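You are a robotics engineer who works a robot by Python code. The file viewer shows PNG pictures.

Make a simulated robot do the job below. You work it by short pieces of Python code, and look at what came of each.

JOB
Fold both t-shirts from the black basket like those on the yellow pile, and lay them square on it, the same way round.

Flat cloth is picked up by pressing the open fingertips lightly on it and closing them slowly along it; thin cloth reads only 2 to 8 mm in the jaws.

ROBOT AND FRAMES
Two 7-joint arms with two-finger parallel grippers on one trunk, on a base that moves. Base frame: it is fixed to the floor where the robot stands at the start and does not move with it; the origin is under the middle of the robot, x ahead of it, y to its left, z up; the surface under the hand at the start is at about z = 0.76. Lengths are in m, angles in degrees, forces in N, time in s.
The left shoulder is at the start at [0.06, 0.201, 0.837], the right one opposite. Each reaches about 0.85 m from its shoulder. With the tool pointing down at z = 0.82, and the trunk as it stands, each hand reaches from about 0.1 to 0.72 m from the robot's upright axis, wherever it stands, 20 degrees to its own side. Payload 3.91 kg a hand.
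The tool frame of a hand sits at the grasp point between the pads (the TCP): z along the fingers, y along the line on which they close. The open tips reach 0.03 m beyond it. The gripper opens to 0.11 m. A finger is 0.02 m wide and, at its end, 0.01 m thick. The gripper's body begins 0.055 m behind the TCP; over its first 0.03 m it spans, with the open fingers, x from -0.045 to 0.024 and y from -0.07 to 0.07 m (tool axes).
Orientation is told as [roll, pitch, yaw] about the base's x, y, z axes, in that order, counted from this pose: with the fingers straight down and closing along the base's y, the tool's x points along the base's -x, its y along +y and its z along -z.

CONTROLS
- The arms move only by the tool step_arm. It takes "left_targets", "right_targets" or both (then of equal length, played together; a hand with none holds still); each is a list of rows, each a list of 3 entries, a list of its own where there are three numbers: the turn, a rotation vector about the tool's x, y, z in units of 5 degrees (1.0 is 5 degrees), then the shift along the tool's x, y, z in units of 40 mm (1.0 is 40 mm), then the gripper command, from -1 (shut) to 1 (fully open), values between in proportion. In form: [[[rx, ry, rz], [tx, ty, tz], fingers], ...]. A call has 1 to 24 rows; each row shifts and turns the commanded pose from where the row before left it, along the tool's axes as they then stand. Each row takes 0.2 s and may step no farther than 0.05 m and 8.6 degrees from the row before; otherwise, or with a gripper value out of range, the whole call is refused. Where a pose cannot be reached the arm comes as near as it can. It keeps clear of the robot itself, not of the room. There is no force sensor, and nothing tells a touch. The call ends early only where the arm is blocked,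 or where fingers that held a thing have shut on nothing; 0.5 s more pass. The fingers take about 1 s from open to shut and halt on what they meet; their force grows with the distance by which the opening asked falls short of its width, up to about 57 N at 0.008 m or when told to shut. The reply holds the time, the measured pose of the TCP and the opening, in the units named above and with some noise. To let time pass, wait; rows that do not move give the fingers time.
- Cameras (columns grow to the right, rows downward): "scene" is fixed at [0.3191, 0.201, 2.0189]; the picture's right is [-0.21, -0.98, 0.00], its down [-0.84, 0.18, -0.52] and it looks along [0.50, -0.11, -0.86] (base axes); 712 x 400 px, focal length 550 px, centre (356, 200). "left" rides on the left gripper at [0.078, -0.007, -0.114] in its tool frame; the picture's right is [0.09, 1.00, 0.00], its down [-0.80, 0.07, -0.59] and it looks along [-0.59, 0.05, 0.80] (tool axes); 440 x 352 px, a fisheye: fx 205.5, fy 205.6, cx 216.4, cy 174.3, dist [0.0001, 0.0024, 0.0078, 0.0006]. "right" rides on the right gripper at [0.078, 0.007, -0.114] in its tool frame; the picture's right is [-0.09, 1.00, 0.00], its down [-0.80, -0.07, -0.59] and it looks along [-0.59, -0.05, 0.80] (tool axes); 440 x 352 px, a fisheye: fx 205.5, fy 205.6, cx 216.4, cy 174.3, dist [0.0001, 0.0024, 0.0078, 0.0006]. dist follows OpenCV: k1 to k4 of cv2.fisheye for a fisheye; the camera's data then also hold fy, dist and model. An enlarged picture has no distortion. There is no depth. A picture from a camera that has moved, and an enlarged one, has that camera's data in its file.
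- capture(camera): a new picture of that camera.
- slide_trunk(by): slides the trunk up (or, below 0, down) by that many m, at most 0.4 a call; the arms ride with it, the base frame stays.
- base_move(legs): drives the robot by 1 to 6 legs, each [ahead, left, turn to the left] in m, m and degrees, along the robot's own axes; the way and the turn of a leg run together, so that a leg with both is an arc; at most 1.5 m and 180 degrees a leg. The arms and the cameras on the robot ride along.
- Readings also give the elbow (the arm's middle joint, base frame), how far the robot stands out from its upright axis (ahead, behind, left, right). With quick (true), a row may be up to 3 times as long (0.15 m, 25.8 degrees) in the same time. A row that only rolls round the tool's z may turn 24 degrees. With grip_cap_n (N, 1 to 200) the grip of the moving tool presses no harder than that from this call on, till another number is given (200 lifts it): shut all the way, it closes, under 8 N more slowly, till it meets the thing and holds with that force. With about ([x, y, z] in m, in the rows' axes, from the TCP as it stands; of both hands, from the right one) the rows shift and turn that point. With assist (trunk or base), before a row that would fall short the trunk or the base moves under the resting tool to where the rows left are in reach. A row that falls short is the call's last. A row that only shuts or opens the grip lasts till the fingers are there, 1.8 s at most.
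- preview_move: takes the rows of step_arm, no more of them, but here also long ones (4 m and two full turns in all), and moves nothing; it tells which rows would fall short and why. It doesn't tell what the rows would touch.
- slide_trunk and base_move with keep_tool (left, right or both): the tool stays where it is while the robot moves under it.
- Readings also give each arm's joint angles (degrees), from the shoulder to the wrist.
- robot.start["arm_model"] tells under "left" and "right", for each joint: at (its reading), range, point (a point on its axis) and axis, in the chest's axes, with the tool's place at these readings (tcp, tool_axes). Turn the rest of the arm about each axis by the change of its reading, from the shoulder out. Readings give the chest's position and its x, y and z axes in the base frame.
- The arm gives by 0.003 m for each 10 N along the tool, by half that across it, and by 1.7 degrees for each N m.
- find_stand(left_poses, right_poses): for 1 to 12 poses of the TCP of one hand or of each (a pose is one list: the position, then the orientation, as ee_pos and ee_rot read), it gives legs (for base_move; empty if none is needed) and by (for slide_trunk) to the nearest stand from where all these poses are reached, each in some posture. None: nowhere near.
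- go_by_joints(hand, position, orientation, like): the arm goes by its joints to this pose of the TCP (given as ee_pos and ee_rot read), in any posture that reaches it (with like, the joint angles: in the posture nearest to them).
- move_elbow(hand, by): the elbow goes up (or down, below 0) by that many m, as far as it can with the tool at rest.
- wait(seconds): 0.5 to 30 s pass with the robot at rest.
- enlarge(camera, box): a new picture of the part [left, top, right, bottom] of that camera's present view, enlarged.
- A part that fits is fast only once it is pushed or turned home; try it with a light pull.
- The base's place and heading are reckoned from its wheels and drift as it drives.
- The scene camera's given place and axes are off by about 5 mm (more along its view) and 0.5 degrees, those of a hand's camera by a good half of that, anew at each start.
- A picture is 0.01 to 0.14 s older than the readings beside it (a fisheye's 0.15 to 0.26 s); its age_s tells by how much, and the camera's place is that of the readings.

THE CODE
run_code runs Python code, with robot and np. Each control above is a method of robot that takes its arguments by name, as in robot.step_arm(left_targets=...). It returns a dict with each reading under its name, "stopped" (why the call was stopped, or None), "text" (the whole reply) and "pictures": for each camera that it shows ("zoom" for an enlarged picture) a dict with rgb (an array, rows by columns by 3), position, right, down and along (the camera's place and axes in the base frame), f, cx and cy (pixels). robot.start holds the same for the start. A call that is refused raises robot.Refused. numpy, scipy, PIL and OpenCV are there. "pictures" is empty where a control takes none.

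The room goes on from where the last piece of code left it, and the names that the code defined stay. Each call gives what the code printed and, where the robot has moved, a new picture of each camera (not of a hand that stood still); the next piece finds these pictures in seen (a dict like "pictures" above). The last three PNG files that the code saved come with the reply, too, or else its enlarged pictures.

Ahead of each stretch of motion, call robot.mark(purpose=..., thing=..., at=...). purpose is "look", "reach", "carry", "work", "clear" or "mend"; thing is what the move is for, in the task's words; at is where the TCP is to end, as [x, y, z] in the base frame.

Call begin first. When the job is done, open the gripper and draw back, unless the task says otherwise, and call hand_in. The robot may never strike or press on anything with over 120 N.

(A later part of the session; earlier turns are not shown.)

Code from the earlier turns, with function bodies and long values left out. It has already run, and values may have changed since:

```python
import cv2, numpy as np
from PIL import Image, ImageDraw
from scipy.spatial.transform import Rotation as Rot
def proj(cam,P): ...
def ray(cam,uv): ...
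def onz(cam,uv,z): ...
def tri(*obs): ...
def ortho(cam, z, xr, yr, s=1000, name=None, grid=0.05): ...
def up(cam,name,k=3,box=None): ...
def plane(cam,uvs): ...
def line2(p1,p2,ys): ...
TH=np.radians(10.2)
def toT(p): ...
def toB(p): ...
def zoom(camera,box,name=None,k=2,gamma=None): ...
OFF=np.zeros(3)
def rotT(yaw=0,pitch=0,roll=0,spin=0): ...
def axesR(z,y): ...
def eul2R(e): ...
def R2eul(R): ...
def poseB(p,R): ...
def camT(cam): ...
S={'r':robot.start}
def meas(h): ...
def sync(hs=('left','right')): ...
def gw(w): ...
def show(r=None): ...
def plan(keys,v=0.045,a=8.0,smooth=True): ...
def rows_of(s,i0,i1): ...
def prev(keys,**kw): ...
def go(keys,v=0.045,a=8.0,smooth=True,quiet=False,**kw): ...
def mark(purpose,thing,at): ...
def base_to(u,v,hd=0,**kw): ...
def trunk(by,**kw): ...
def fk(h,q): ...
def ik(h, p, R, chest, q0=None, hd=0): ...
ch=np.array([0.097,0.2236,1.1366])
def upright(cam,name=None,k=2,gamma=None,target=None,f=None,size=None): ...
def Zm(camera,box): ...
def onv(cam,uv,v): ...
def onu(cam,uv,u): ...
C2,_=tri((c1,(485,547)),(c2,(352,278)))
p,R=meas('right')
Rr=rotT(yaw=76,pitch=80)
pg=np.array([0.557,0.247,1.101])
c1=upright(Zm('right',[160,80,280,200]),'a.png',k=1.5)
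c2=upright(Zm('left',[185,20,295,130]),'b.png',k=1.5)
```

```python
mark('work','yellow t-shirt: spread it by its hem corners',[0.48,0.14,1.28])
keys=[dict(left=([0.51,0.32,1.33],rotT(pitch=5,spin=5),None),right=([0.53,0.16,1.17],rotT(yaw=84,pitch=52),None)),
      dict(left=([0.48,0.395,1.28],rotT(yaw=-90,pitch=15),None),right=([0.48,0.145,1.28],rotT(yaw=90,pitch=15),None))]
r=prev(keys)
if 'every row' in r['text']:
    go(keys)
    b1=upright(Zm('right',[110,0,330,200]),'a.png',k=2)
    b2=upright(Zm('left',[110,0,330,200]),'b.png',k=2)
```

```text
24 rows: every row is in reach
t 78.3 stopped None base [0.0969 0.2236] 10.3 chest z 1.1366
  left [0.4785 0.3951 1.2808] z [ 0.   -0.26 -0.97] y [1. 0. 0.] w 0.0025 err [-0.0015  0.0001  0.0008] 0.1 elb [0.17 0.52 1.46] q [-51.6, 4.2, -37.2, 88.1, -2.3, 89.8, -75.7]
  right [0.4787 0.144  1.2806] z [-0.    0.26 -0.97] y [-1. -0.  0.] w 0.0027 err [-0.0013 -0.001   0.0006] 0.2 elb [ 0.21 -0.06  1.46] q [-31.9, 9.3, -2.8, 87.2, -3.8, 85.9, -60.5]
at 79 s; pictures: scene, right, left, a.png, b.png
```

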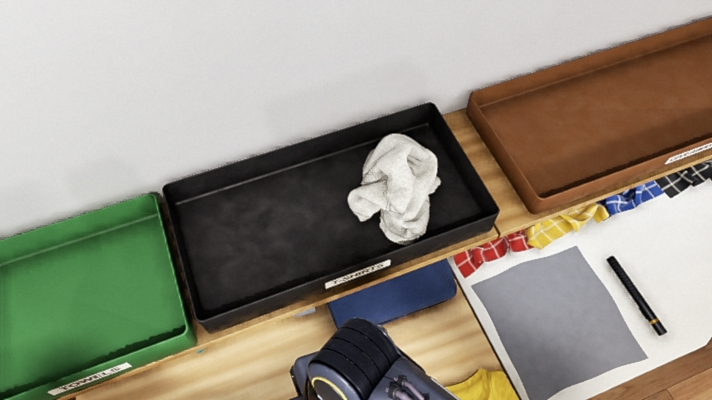

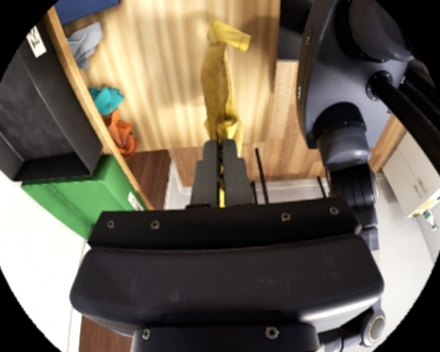

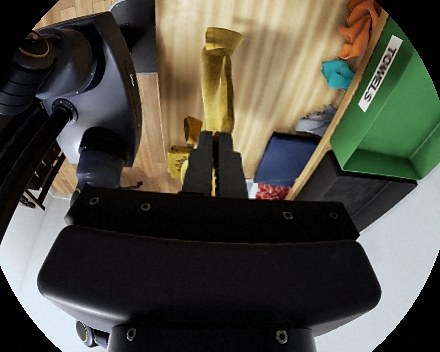

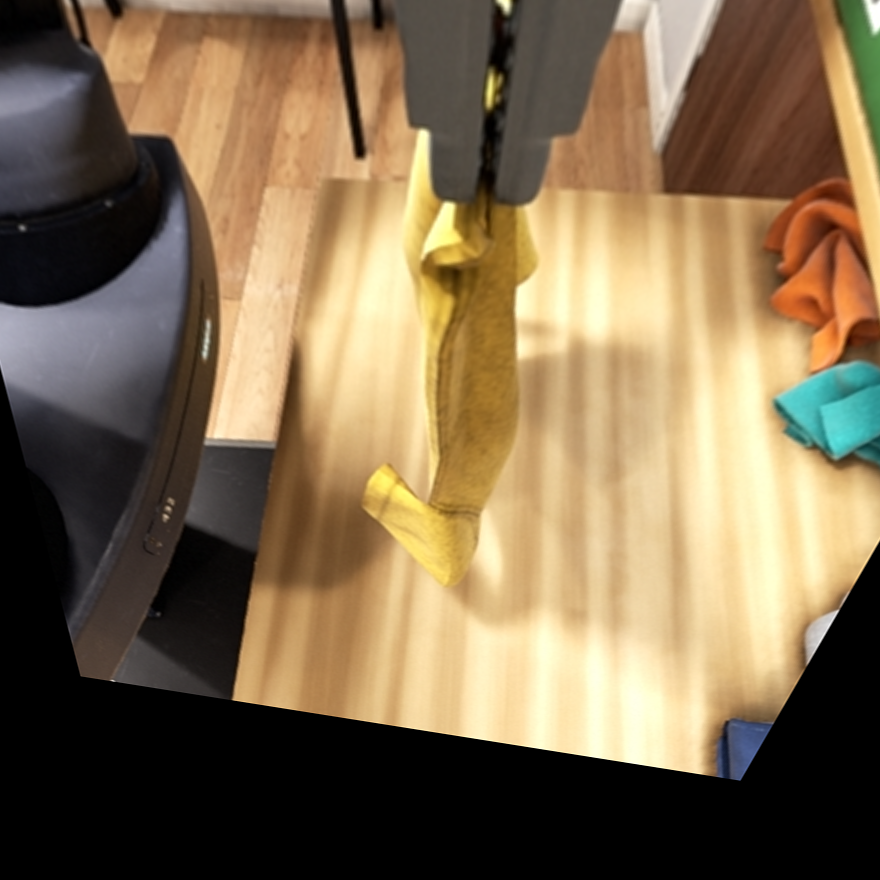

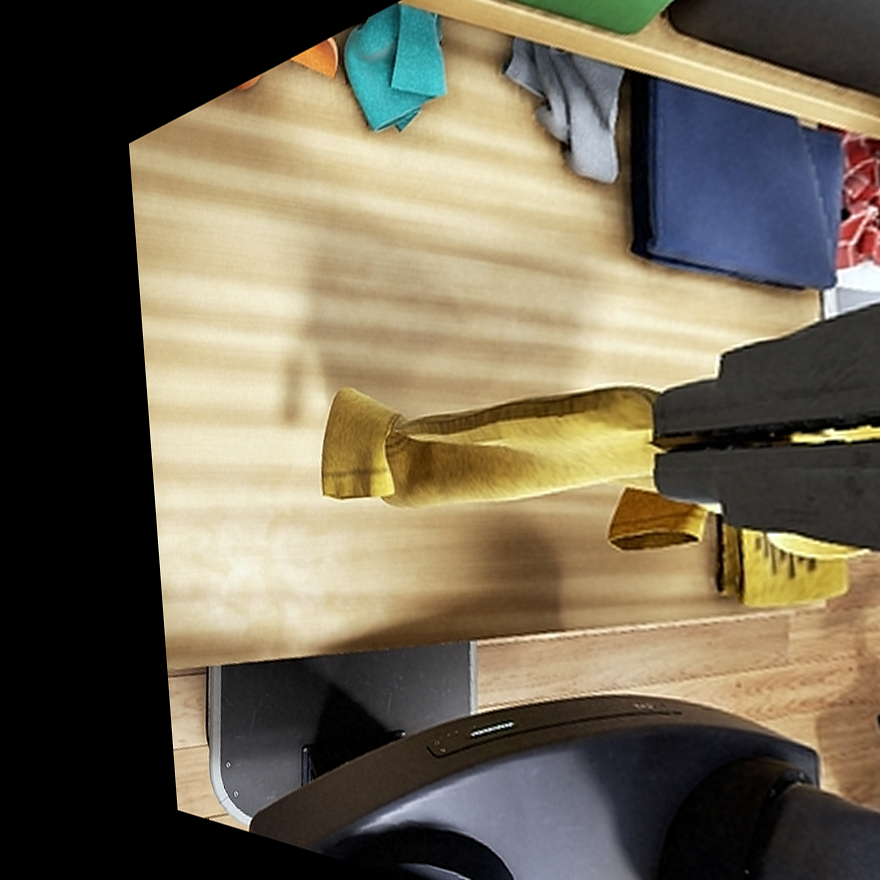

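```python
def chest(): 
    r=S['r']; return toT(r['chest position'])+OFF
def hdT(): return S['r']['robot x, y, heading'][2]-np.degrees(TH)
def shelf_clear(h,q,chp,hd=0):
    p,R,pts=fk(h,q); Rc=Rot.from_euler('z',hd,degrees=True).as_matrix(); pts=pts@Rc.T+chp; p=Rc@p+chp
    X=np.r_[np.linspace(pts[3],pts[5],8),np.linspace(pts[5],p,6)]
    du=np.maximum(0.69-X[:,0],0); dz=np.maximum(np.maximum(1.075-X[:,2],X[:,2]-1.18),0)
    return round(float(np.hypot(du,dz).min()),3)
def chk(keys,chp=None,**kw):
    chp=chest() if chp is None else np.array(chp); o=plan(keys,**kw)
    for h,(ps,Rs,gs) in o.items():
        q=None;mc=9;me=0;ma=0
        for i in range(0,len(ps)):
            q,e,ea,_=ik(h,ps[i],Rs[i],chp,q,hdT()); mc=min(mc,shelf_clear(h,q,chp,hdT())); me=max(me,e); ma=max(ma,ea)
        print(h,'rows',len(ps)-1,'shelf clear',mc,'ik err',me,ma,'q end',q,'elb/wrist',_.tolist())
VC=0.2236
mark('carry','yellow t-shirt: lay it face down on the table',[0.72,VC,0.80])
base_to(0.012,VC)
go([dict(left=([0.262,VC+0.13,1.28],rotT(yaw=-90,pitch=15),None),right=([0.262,VC-0.13,1.28],rotT(yaw=90,pitch=15),None))],v=0.03)
trunk(-0.14); show()
b1=upright(Zm('right',[110,0,330,200]),'a.png',k=1.6)
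b2=upright(Zm('left',[110,0,330,200]),'b.png',k=1.6)
```

```text
None
t 82.2 stopped None base [0.013  0.2257] 10.1 chest z 1.1366
  left [0.2621 0.353  1.2797] z [-0.   -0.26 -0.97] y [ 1. -0.  0.] w 0.0025 err [ 0.0001 -0.0006 -0.0003] 0.1 elb [0.03 0.61 1.42] q [-60.7, -14.8, -19.1, 106.4, -8.5, 91.0, -47.7]
  right [0.2625 0.0932 1.2801] z [ 0.    0.26 -0.97] y [-1.  0.  0.] w 0.0027 err [ 0.0005 -0.0004  0.0001] 0.2 elb [ 0.01 -0.13  1.43] q [-34.0, -14.0, 0.9, 106.3, -3.7, 90.4, -55.0]
t 84.5 stopped None base [0.013  0.2257] 10.1 chest z 0.9971
  left [0.2618 0.3525 1.1403] z [ 0.   -0.26 -0.97] y [ 1. -0.  0.] w 0.0025 err [0. 0. 0.] 0.0 elb [0.03 0.61 1.28] q [-62.6, -15.0, -20.4, 106.4, -8.8, 91.0, -47.1]
  right [0.2625 0.0933 1.1406] z [ 0.    0.26 -0.97] y [-1.  0.  0.] w 0.0027 err [0. 0. 0.] 0.0 elb [ 0.01 -0.13  1.29] q [-34.8, -13.9, 0.3, 106.3, -3.9, 90.3, -54.8]
at 85 s; pictures: scene, right, left, a.png, b.png
```

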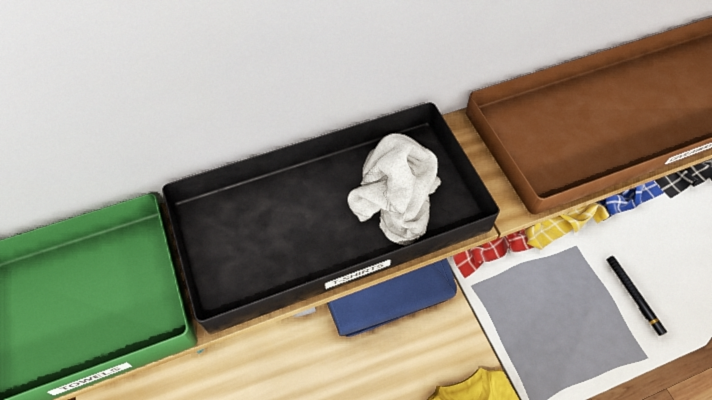

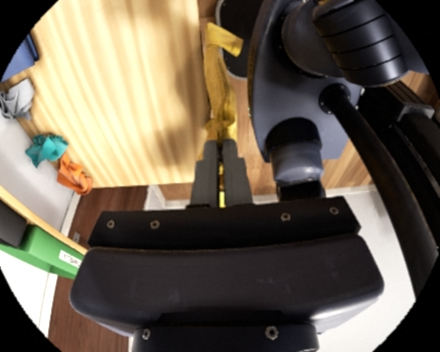

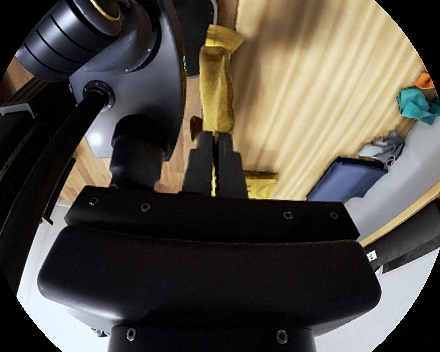

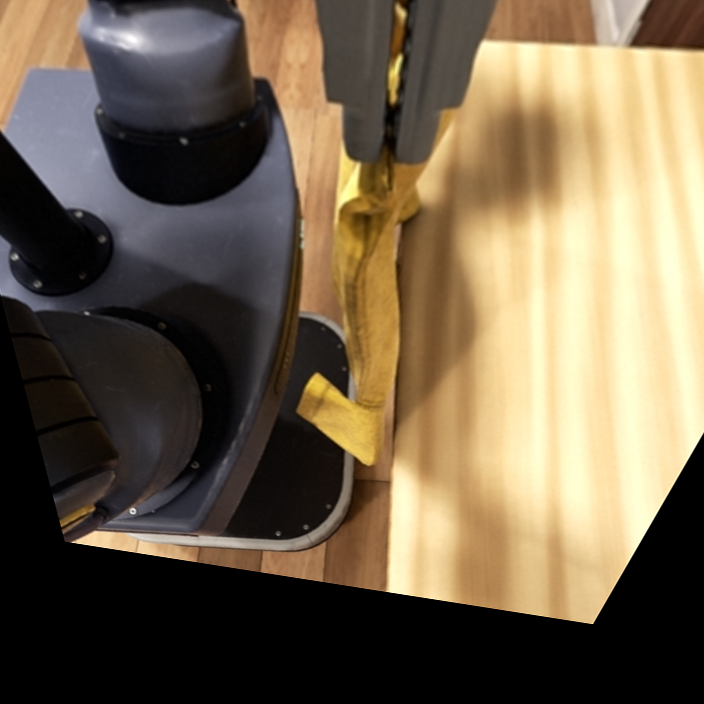

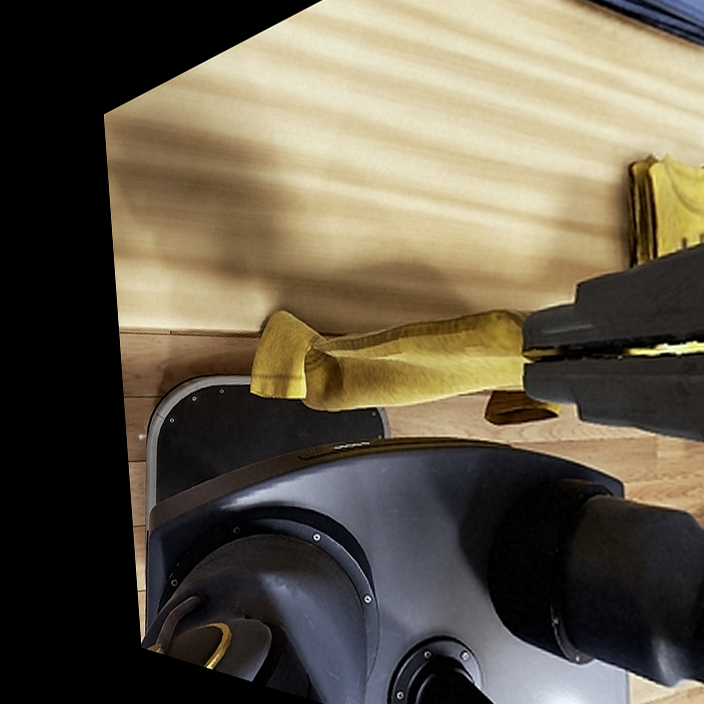

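```python
def sym(u,hw,z,lean,fwd=0,g=None,vc=None,**kw):
    vc=VC if vc is None else vc
    Ry=Rot.from_euler('y',-fwd,degrees=True).as_matrix()
    return dict(left=([u,vc+hw,z],Ry@rotT(yaw=-90,pitch=lean),g),right=([u,vc-hw,z],Ry@rotT(yaw=90,pitch=lean),g),**kw)
keys=[sym(0.41,0.132,1.08,20,0),sym(0.55,0.134,0.95,25,8),sym(0.63,0.135,0.85,28,15),sym(0.705,0.135,0.802,28,18,v=0.025)]
chk(keys,v=0.04)
r=robot.preview_move(**{h+'_targets':rows_of(s,0,len(s[0])-1) for h,s in plan(keys,v=0.04).items()}); print(r['text'])
if 'every row' in r['text']:
    go(keys,v=0.04)
    zL=Zm('left',[0,0,440,200]); zR=Zm('right',[0,0,440,200])
    ortho(zL,0.765,(0.25,0.85),(-0.1,0.55),1200,'a.png');ortho(zR,0.765,(0.25,0.85),(-0.1,0.55),1200,'b.png')
```

```text
left rows 18 shelf clear 0.1 ik err 0 0 q end [  -5.   66.  -19.   55.   36.   49. -120.] elb/wrist [[0.38, 0.45, 1.13], [0.65, 0.45, 0.97]]
right rows 18 shelf clear 0.102 ik err 0 0 q end [   2.   65.   -3.   55.   17.   46. -111.] elb/wrist [[0.38, -0.04, 1.13], [0.65, -0.01, 0.97]]
every row is in reach
t 89.7 stopped None base [0.013  0.2257] 10.1 chest z 0.9967
  left [0.7049 0.3595 0.8007] z [ 0.27 -0.47 -0.84] y [ 0.95 -0.    0.31] w 0.0025 err [-0.0001  0.0009 -0.0013] 0.2 elb [0.38 0.44 1.14] q [-5.8, 65.9, -21.2, 55.9, 38.5, 49.4, -121.0]
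  right [0.7054 0.0871 0.8016] z [ 0.27  0.47 -0.84] y [-0.95 -0.   -0.31] w 0.0027 err [ 0.0004 -0.0015 -0.0004] 0.2 elb [ 0.38 -0.04  1.13] q [2.0, 64.2, -3.8, 55.8, 18.4, 45.8, -112.0]
at 90 s; pictures: scene, right, left, a.png, b.png
```

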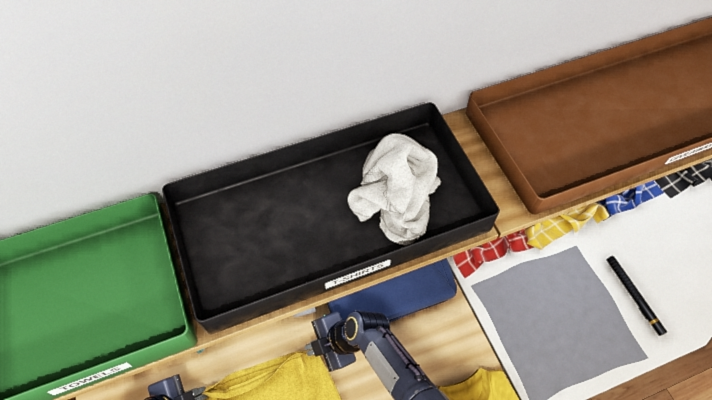

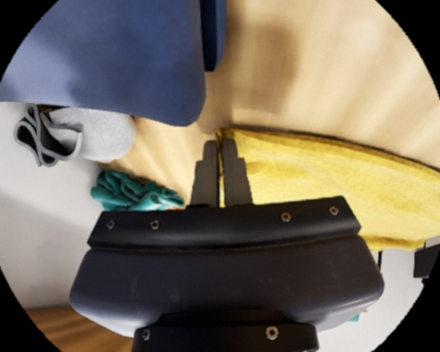

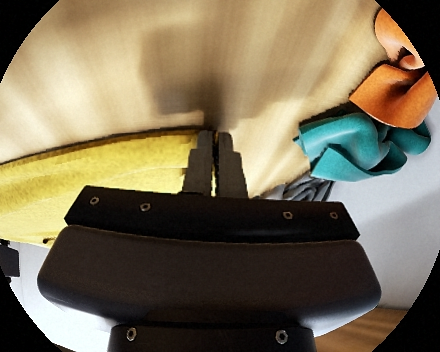

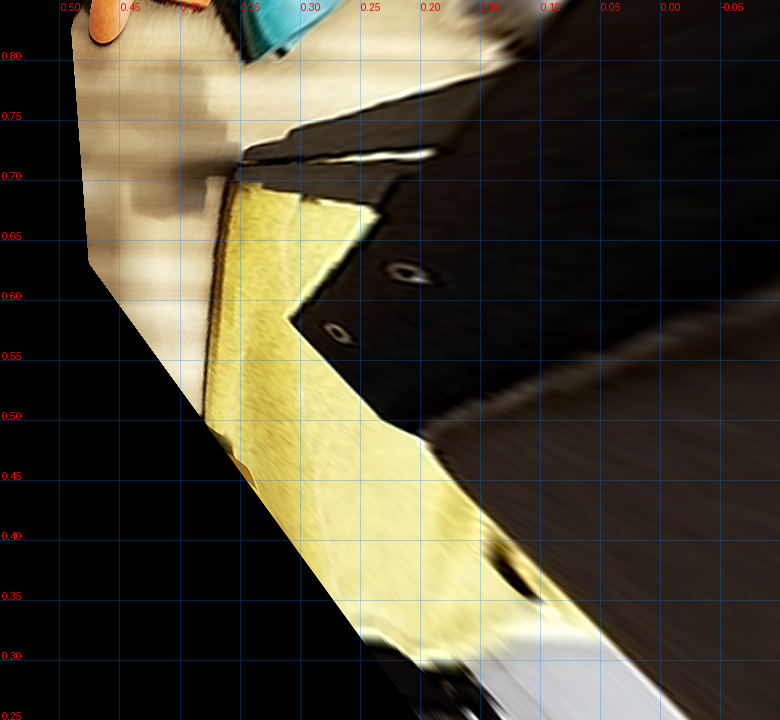

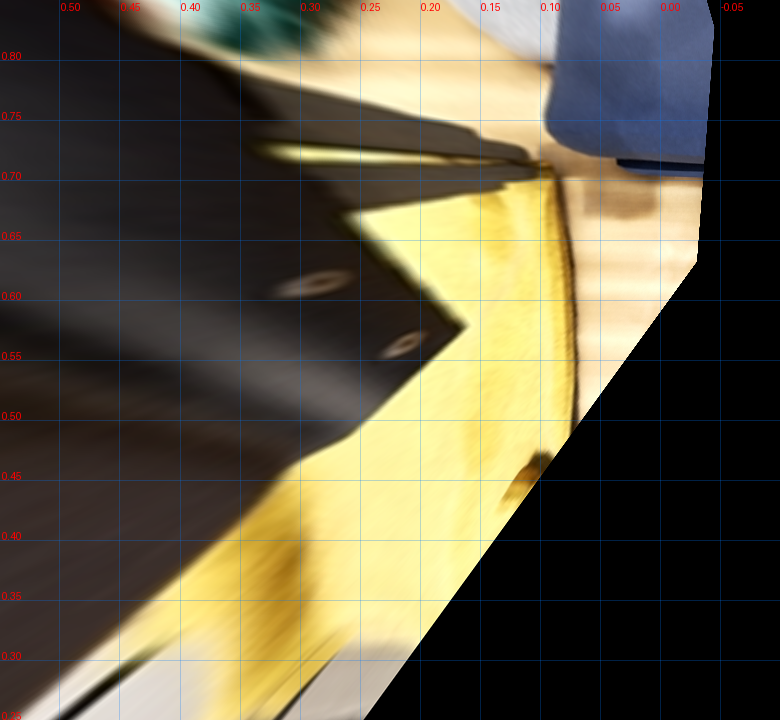

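```python
go([sym(0.712,0.147,0.800,26,18,v=0.008)])
zs1=Zm('scene',[170,320,390,400])
ortho(zs1,0.765,(0.55,0.82),(0.0,0.45),2000,'a.png')
up(Zm('right',[180,100,300,220]),'b.png',1.5)
```

```text
t 90.7 stopped None base [0.013  0.2257] 10.1 chest z 0.9967
  left [0.7122 0.3722 0.7988] z [ 0.27 -0.44 -0.86] y [ 0.95 -0.    0.3 ] w 0.0025 err [ 0.0002  0.0016 -0.0012] 0.4 elb [0.38 0.44 1.13] q [-5.4, 67.0, -22.6, 53.1, 37.2, 50.6, -119.5]
  right [0.7126 0.0753 0.7993] z [ 0.28  0.44 -0.86] y [-0.95 -0.   -0.31] w 0.0027 err [ 0.0006 -0.0013 -0.0007] 0.2 elb [ 0.38 -0.04  1.13] q [1.8, 65.0, -5.2, 53.6, 17.3, 46.5, -111.0]
at 91 s; pictures: scene, right, left, a.png, b.png
```

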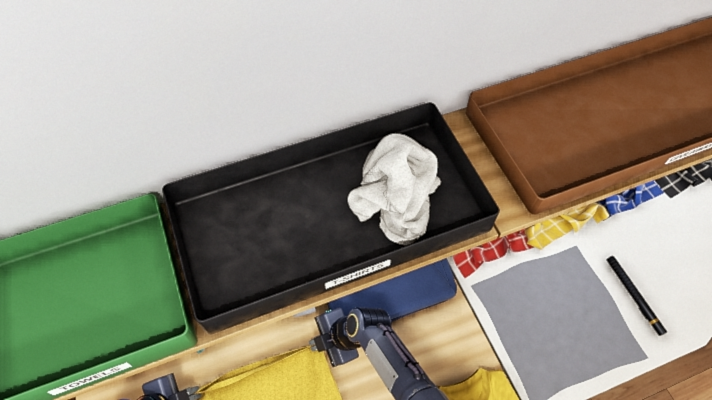

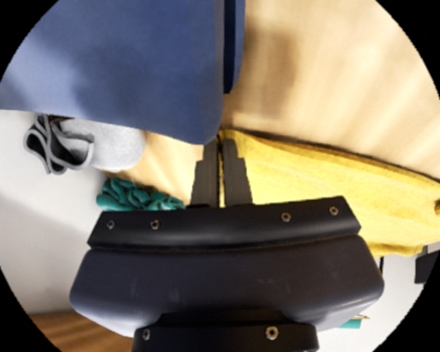

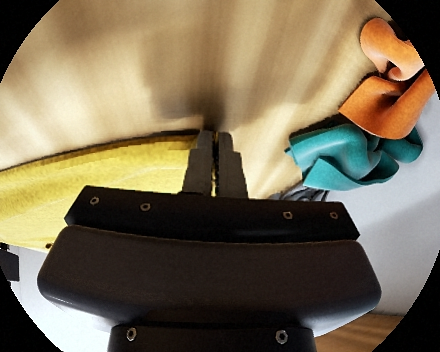

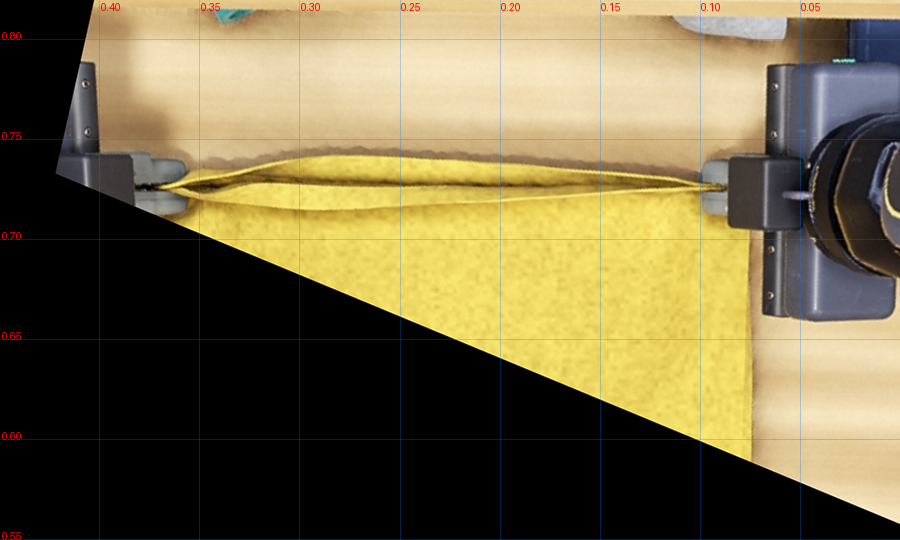

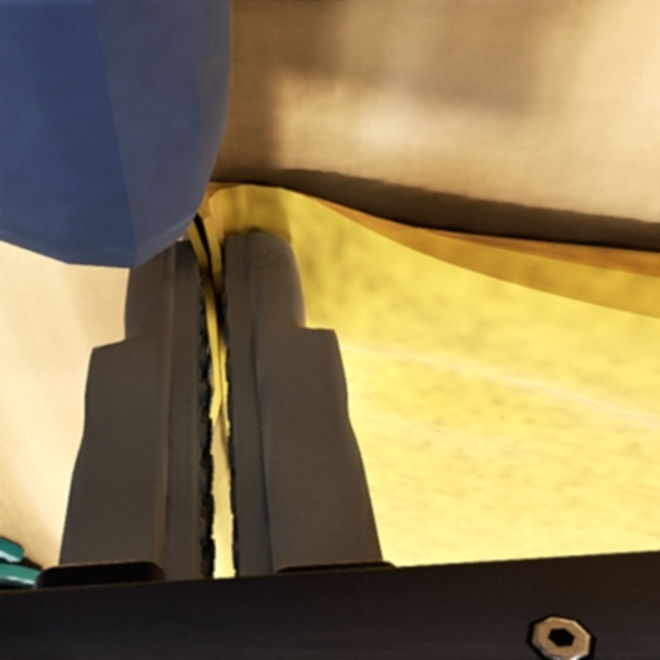

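```python
mark('clear','yellow t-shirt',[0.45,VC+0.2,1.03])
def symR(u,hw,z,R,g=None,vc=None,**kw):
    vc=VC if vc is None else vc; M=np.diag([1.,-1,1])
    return dict(left=([u,vc+hw,z],R,g),right=([u,vc-hw,z],M@R@M,g),**kw)
keys=[sym(0.716,0.147,0.801,24,18,gw(0.02),n=1),sym(0.726,0.147,0.803,22,18,gw(0.03),n=3),sym(0.722,0.150,0.84,20,22,None,n=2),sym(0.64,0.17,0.89,15,22,None),
      symR(0.46,0.19,1.03,rotT(pitch=8,yaw=-5),gw(0.05))]
chk(keys)
go(keys)
def look(z=0.765,xr=(0.25,0.8),yr=(-0.08,0.53),s=1400,box=[70,0,370,200]):
    zL=Zm('left',box); zR=Zm('right',box)
    ortho(zL,z,xr,yr,s,'a.png');ortho(zR,z,xr,yr,s,'b.png'); return zL,zR
zL,zR=look()
```

```text
left rows 21 shelf clear 0.072 ik err 0 0 q end [-71.  41. -89.  98.  26.  69. -25.] elb/wrist [[0.15, 0.32, 1.31], [0.43, 0.42, 1.23]]
right rows 21 shelf clear 0.07 ik err 0 0 q end [-62.  23. -62.  98.   0.  64.  -3.] elb/wrist [[0.14, 0.02, 1.33], [0.43, 0.03, 1.23]]
t 95.8 stopped None base [0.013  0.2257] 10.1 chest z 0.9965
  left [0.4603 0.4142 1.0299] z [ 0.14 -0.01 -0.99] y [0.08 1.   0.01] w 0.0504 err [ 0.0003  0.0006 -0.0001] 0.5 elb [0.14 0.32 1.31] q [-71.3, 40.2, -87.9, 97.6, 24.6, 68.4, -24.2]
  right [0.4607 0.0328 1.0299] z [ 0.14  0.01 -0.99] y [-0.09  1.    0.  ] w 0.0497 err [ 0.0007 -0.0008 -0.0001] 0.2 elb [0.13 0.03 1.33] q [-63.9, 23.5, -65.3, 97.7, 2.0, 63.9, -5.1]
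at 96 s; pictures: scene, right, left, a.png, b.png
```

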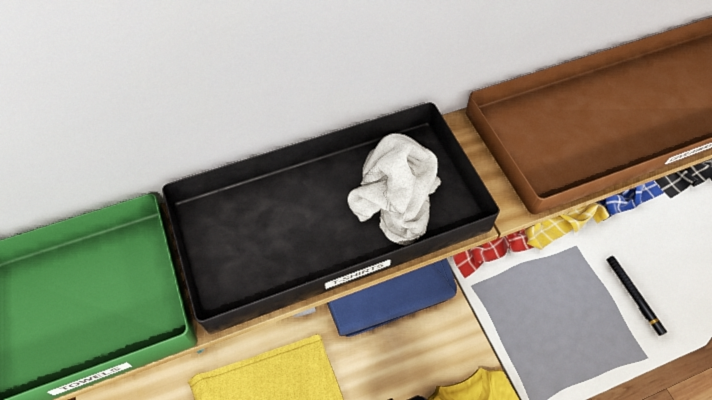

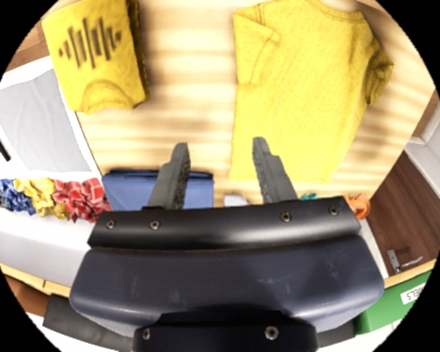

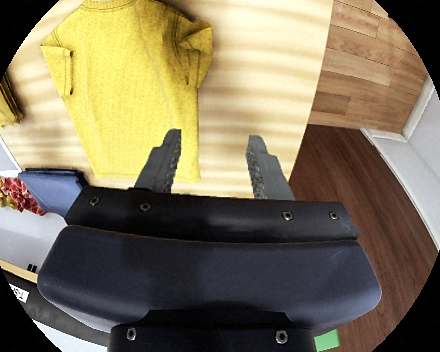

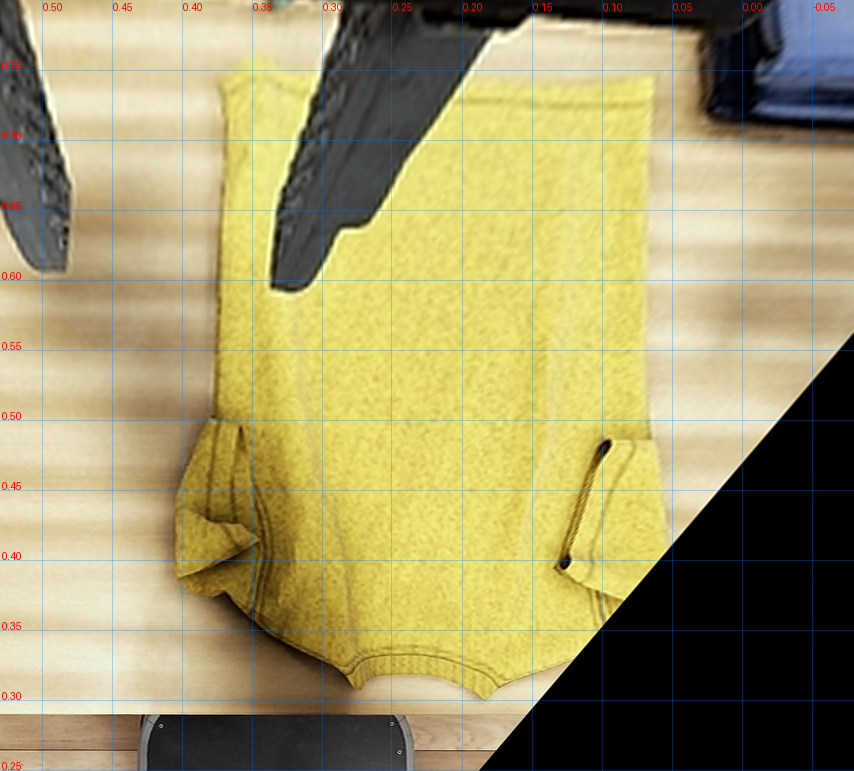

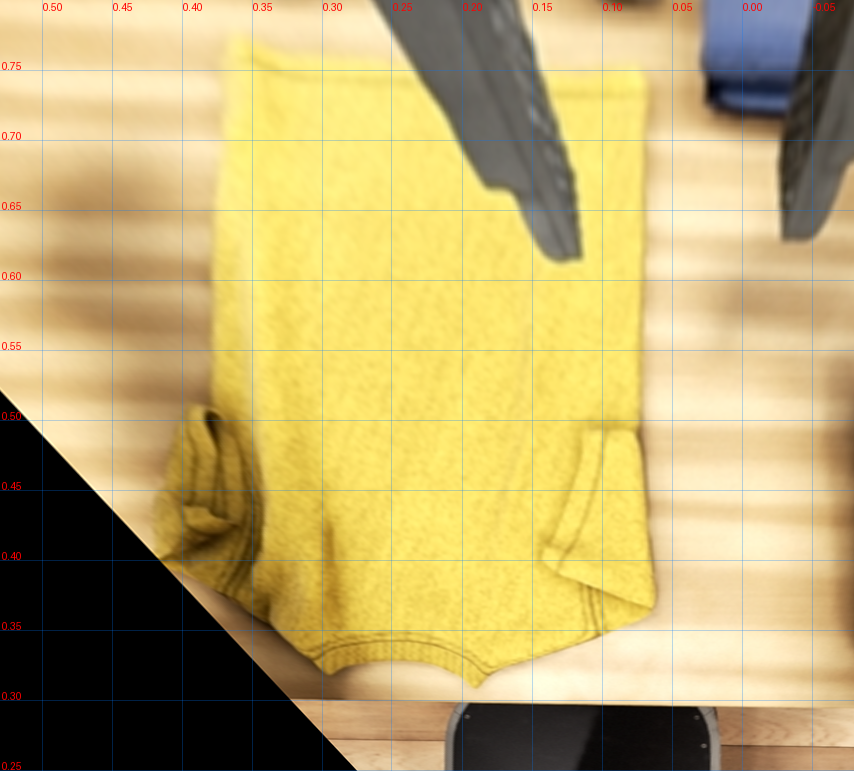

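```python
sLL=Zm('left',[150,10,235,95]); sLR=Zm('right',[340,30,410,115]); sRR=Zm('right',[220,5,300,90]); sRL=Zm('left',[30,25,90,105])
def side(ims,name,k=1.6):
    Image.fromarray(np.concatenate([cv2.resize(i['rgb'],None,fx=k,fy=k,interpolation=cv2.INTER_CUBIC) for i in ims],1)).save(name)
vLL=upright(sLL,target=[0.43,0.37,0.775],f=1800,size=(700,700)); vLR=upright(sLR,target=[0.43,0.37,0.775],f=2200,size=(700,700))
vRR=upright(sRR,target=[0.43,0.1,0.775],f=1800,size=(700,700)); vRL=upright(sRL,target=[0.43,0.1,0.775],f=2200,size=(700,700))
side([vLL,vLR],'a.png',1); side([vRL,vRR],'b.png',1)
```

```text
at 96 s; pictures: a.png, b.png
```

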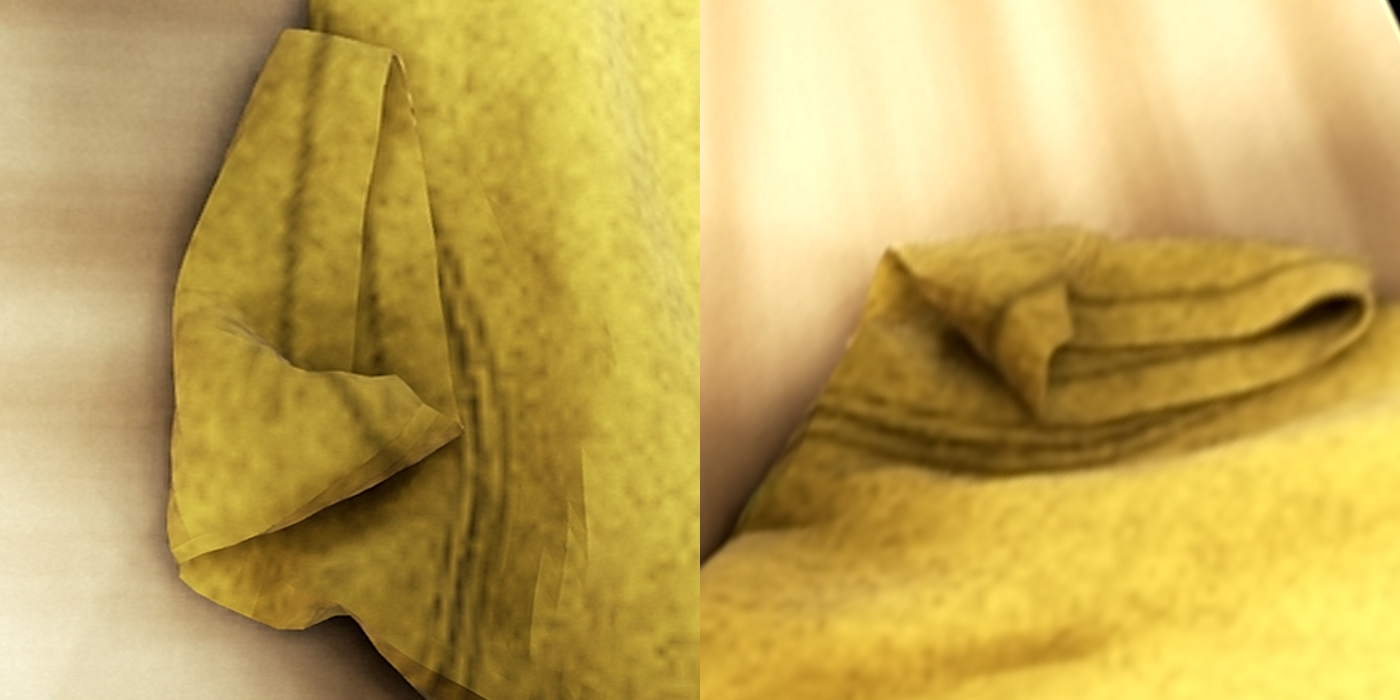

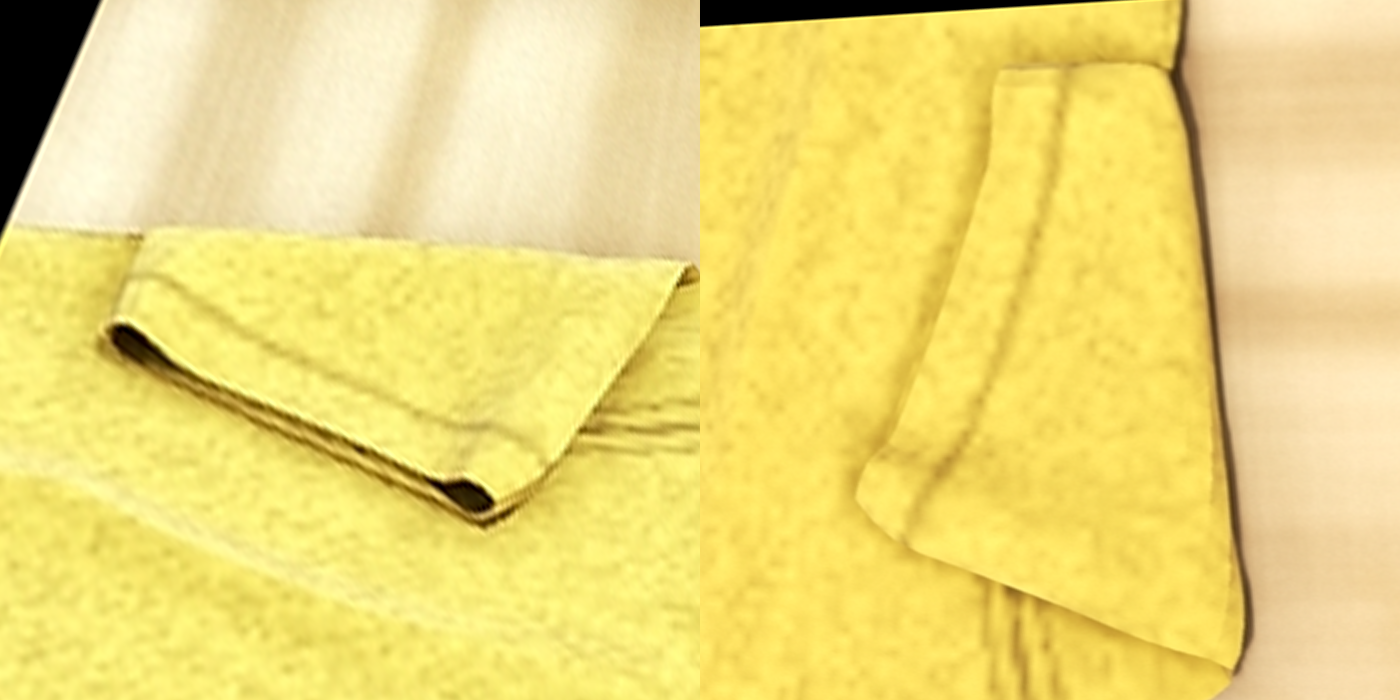

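```python
print('Rsleeve tip',tri((vRL,(488,512)),(vRR,(158,495))),'armpit end',tri((vRL,(108,330)),(vRR,(298,70))))
print('Lsleeve tip',tri((vLL,(463,432)),(vLR,(340,415))),'fold',tri((vLL,(175,557)),(vLR,(190,250))),'far',tri((vLL,(395,55)),(vLR,(668,300))))
def low(R,w):
    return min((R@np.array([x,y,0.03]))[2] for x in(-.01,.01) for y in(-w/2-.008,-w/2,w/2,w/2+.008))
def tcp(u,v,zlow,R,w):
    t=np.array([u,v,0])-0.028*R[:,2]; t[2]=zlow-low(R,w); return t
ZT=0.760
RL=rotT(pitch=0); RR=rotT(pitch=25)
pl=tcp(0.413,0.130,ZT+0.03,RL,0.04); pr=tcp(0.705,0.076,ZT+0.03,RR,0.04)
mark('reach','right sleeve and hem of the yellow t-shirt',pl)
keys=[dict(left=(pl+[0,0.04,0.06],RL,gw(0.04)),right=(pr+[-0.05,0,0.06],RR,gw(0.04))),dict(left=(pl,RL,None),right=(pr,RR,None),v=0.03)]
chk(keys)
r=prev(keys)
if 'every row' in r['text']:
    go(keys)
    side([Zm('left',[140,60,290,210]),Zm('right',[140,60,290,210])],'a.png')
```

```text
Rsleeve tip (array([0.3971, 0.1394, 0.7772]), [0.0037408272424807125, 0.0037408272424807364]) armpit end (array([0.4845, 0.1095, 0.7816]), [0.003257228656397642, 0.00325722865639766])
Lsleeve tip (array([0.4184, 0.3473, 0.7785]), [0.005196253266352827, 0.005196253266352888]) fold (array([0.3932, 0.4046, 0.7791]), [0.005467715666837865, 0.005467715666838023]) far (array([0.4953, 0.3615, 0.7846]), [0.005376431376460673, 0.005376431376460619])
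left rows 10 shelf clear 0.235 ik err 0 0 q end [-77.  75. -58.  93.  50.  59.   5.] elb/wrist [[0.15, 0.16, 1.19], [0.41, 0.13, 1.03]]
right rows 10 shelf clear 0.107 ik err 0 0 q end [-27.  65. -41.  69.  24.  32.  -9.] elb/wrist [[0.35, 0.1, 1.18], [0.61, 0.08, 1.01]]
10 rows: every row is in reach
t 99.2 stopped None base [0.013  0.2257] 10.1 chest z 0.9959
  left [0.413  0.1308 0.8194] z [-0. -0. -1.] y [-0.  1. -0.] w 0.0414 err [-0.      0.0008 -0.0006] 0.1 elb [0.22 0.25 1.24] q [-59.5, 59.4, -27.8, 92.8, 12.3, 45.6, 31.9]
  right [0.6937 0.0741 0.8209] z [ 0.42 -0.   -0.91] y [-0.  1. -0.] w 0.0416 err [ 0.0005 -0.0019 -0.0005] 0.3 elb [0.35 0.1  1.18] q [-26.5, 64.4, -40.6, 69.4, 23.5, 31.9, -9.0]
at 99 s; pictures: scene, right, left, a.png
```

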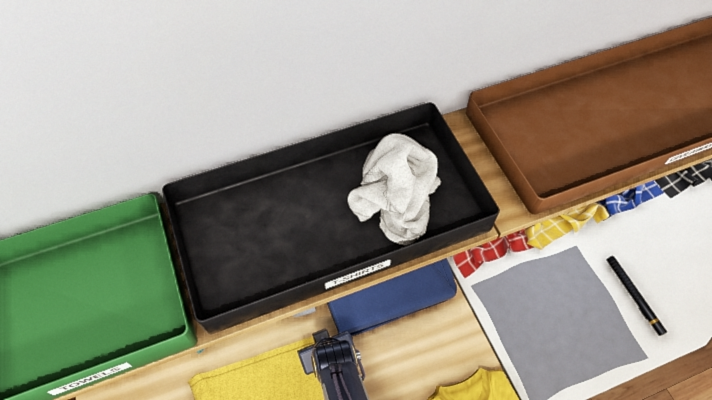

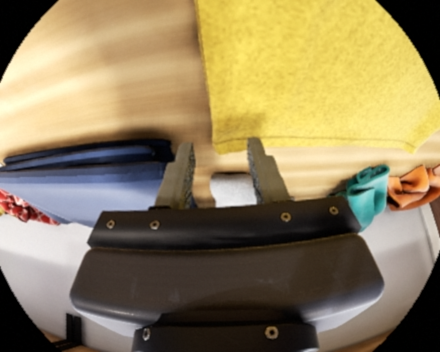

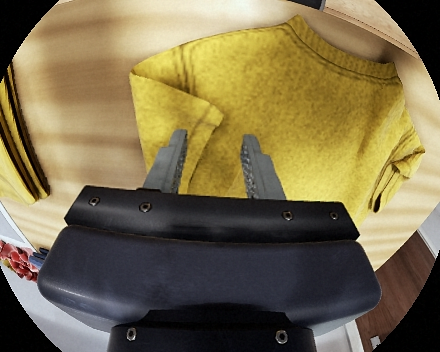

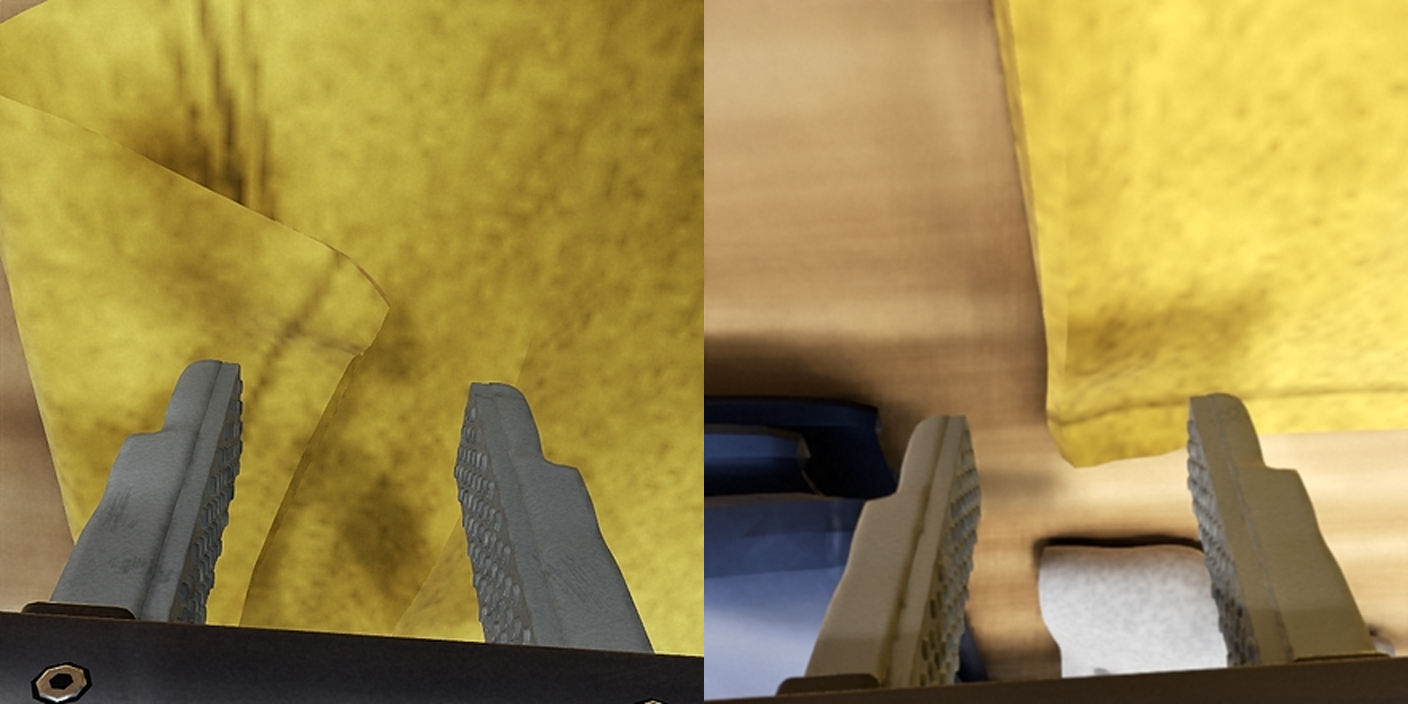

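```python
zl_=Zm('left',[140,60,290,210]); zr_=Zm('right',[140,60,290,210])
print(onz(zl_,(388/1.6,308/1.6),0.775),onz(zl_,(300/1.6,470/1.6),0.772),onz(zr_,((1040-704)/1.6,300/1.6),0.767),onz(zr_,((1200-704)/1.6,440/1.6),0.767))
def fing(cam,h):
    p,R=meas(h); w=S['r'][h+'_width']
    return [proj(cam,p+R@np.array([0.01,s*w/2,0.03])) for s in(-1,1)]
print(np.array(fing(zl_,'left'))*1.6,np.array(fing(zr_,'right'))*1.6+[704,0])
pl=tcp(0.412,0.131,0.774,RL,0.04); pr=tcp(0.705,0.078,0.763,RR,0.04)
go([dict(left=(pl+[0,0,0.004],RL,None),right=(pr+[0,0,0.008],RR,None),n=2),dict(left=(pl,RL,None),right=(pr,RR,None),n=2)],smooth=False)
side([Zm('left',[160,90,270,200]),Zm('right',[160,90,270,200])],'a.png')
```

```text
[0.3922 0.134  0.775 ] [0.4328 0.1183 0.772 ] [0.6953 0.0714 0.767 ] [0.7475 0.1071 0.767 ]
[[258.8858 379.8859]
 [474.474  397.1133]] [[ 949.0402  401.7831]
 [1166.9429  383.8773]]
t 100.5 stopped None base [0.013  0.2257] 10.1 chest z 0.9959
  left [0.4121 0.1318 0.8034] z [-0. -0. -1.] y [-0.  1. -0.] w 0.0414 err [ 0.0001  0.0008 -0.0006] 0.1 elb [0.23 0.24 1.24] q [-58.7, 61.0, -27.1, 93.4, 12.7, 43.3, 31.6]
  right [0.694  0.0765 0.7941] z [ 0.42 -0.   -0.91] y [-0.  1. -0.] w 0.0416 err [ 0.0009 -0.0015 -0.0003] 0.3 elb [0.35 0.1  1.17] q [-25.1, 66.9, -39.1, 69.3, 24.0, 29.0, -9.2]
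at 100 s; pictures: scene, right, left, a.png
```

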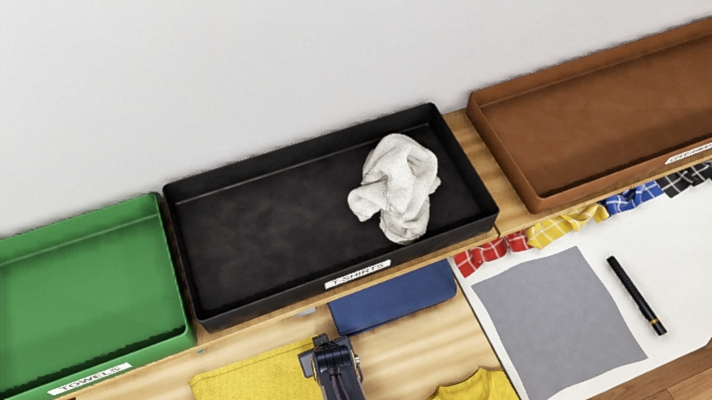

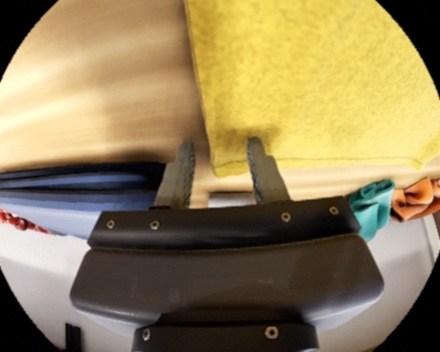

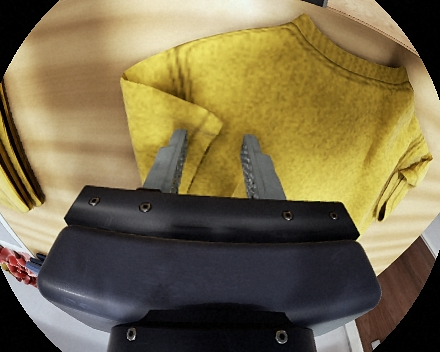

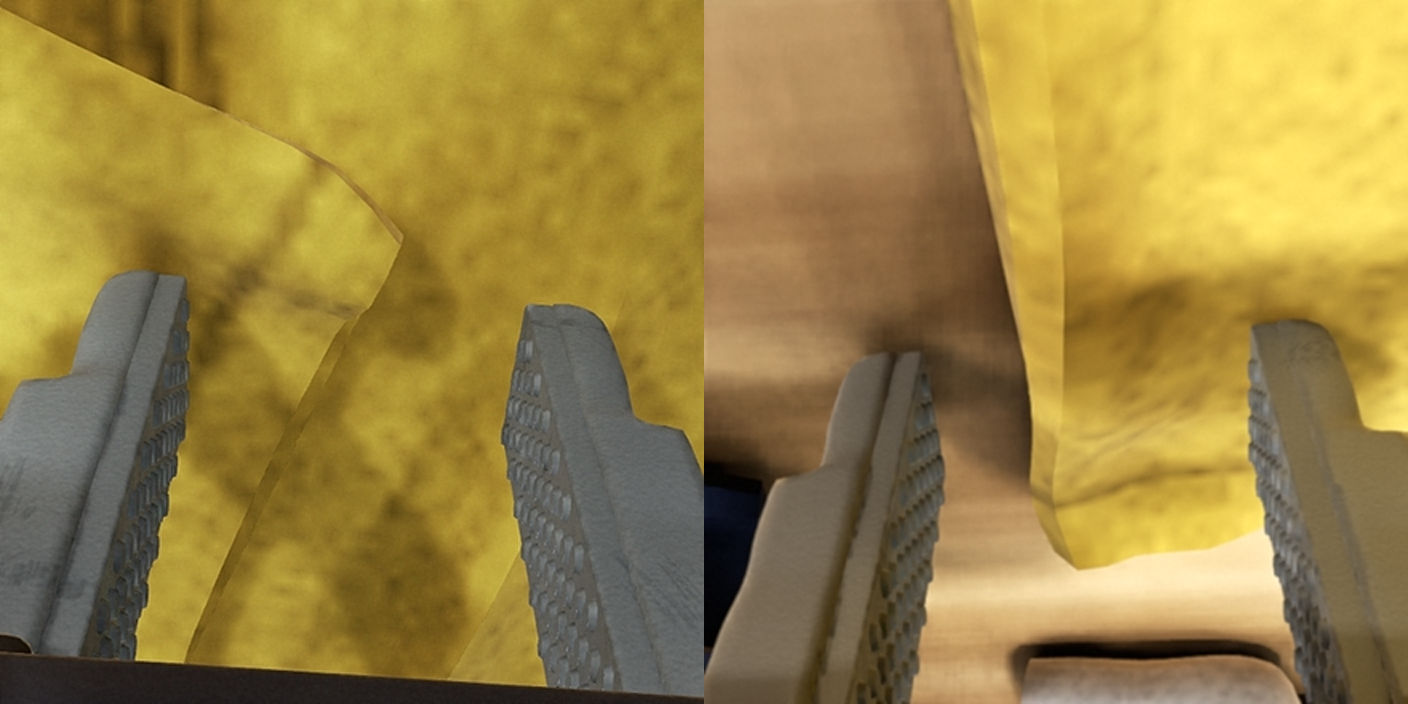

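```python
pl=tcp(0.407,0.130,0.767,RL,0.04); pr=tcp(0.705,0.078,0.758,RR,0.04)
go([dict(left=(pl,RL,None),right=(pr,RR,None),n=2)],smooth=False)
side([Zm('left',[160,90,270,200]),Zm('right',[160,90,270,200])],'a.png')
```

```text
t 101.6 stopped None base [0.013  0.2257] 10.1 chest z 0.9959
  left [0.4072 0.1306 0.796 ] z [-0.  0. -1.] y [-0.  1.  0.] w 0.0374 err [ 0.0002  0.0006 -0.001 ] 0.2 elb [0.23 0.24 1.23] q [-58.8, 61.8, -26.7, 93.9, 13.0, 42.1, 31.8]
  right [0.6943 0.0765 0.7931] z [ 0.42  0.   -0.91] y [-0.  1.  0.] w 0.0415 err [ 0.0011 -0.0015  0.0037] 0.3 elb [0.36 0.1  1.16] q [-24.7, 66.9, -38.7, 69.1, 24.1, 28.7, -9.5]
at 102 s; pictures: scene, left, a.png
```

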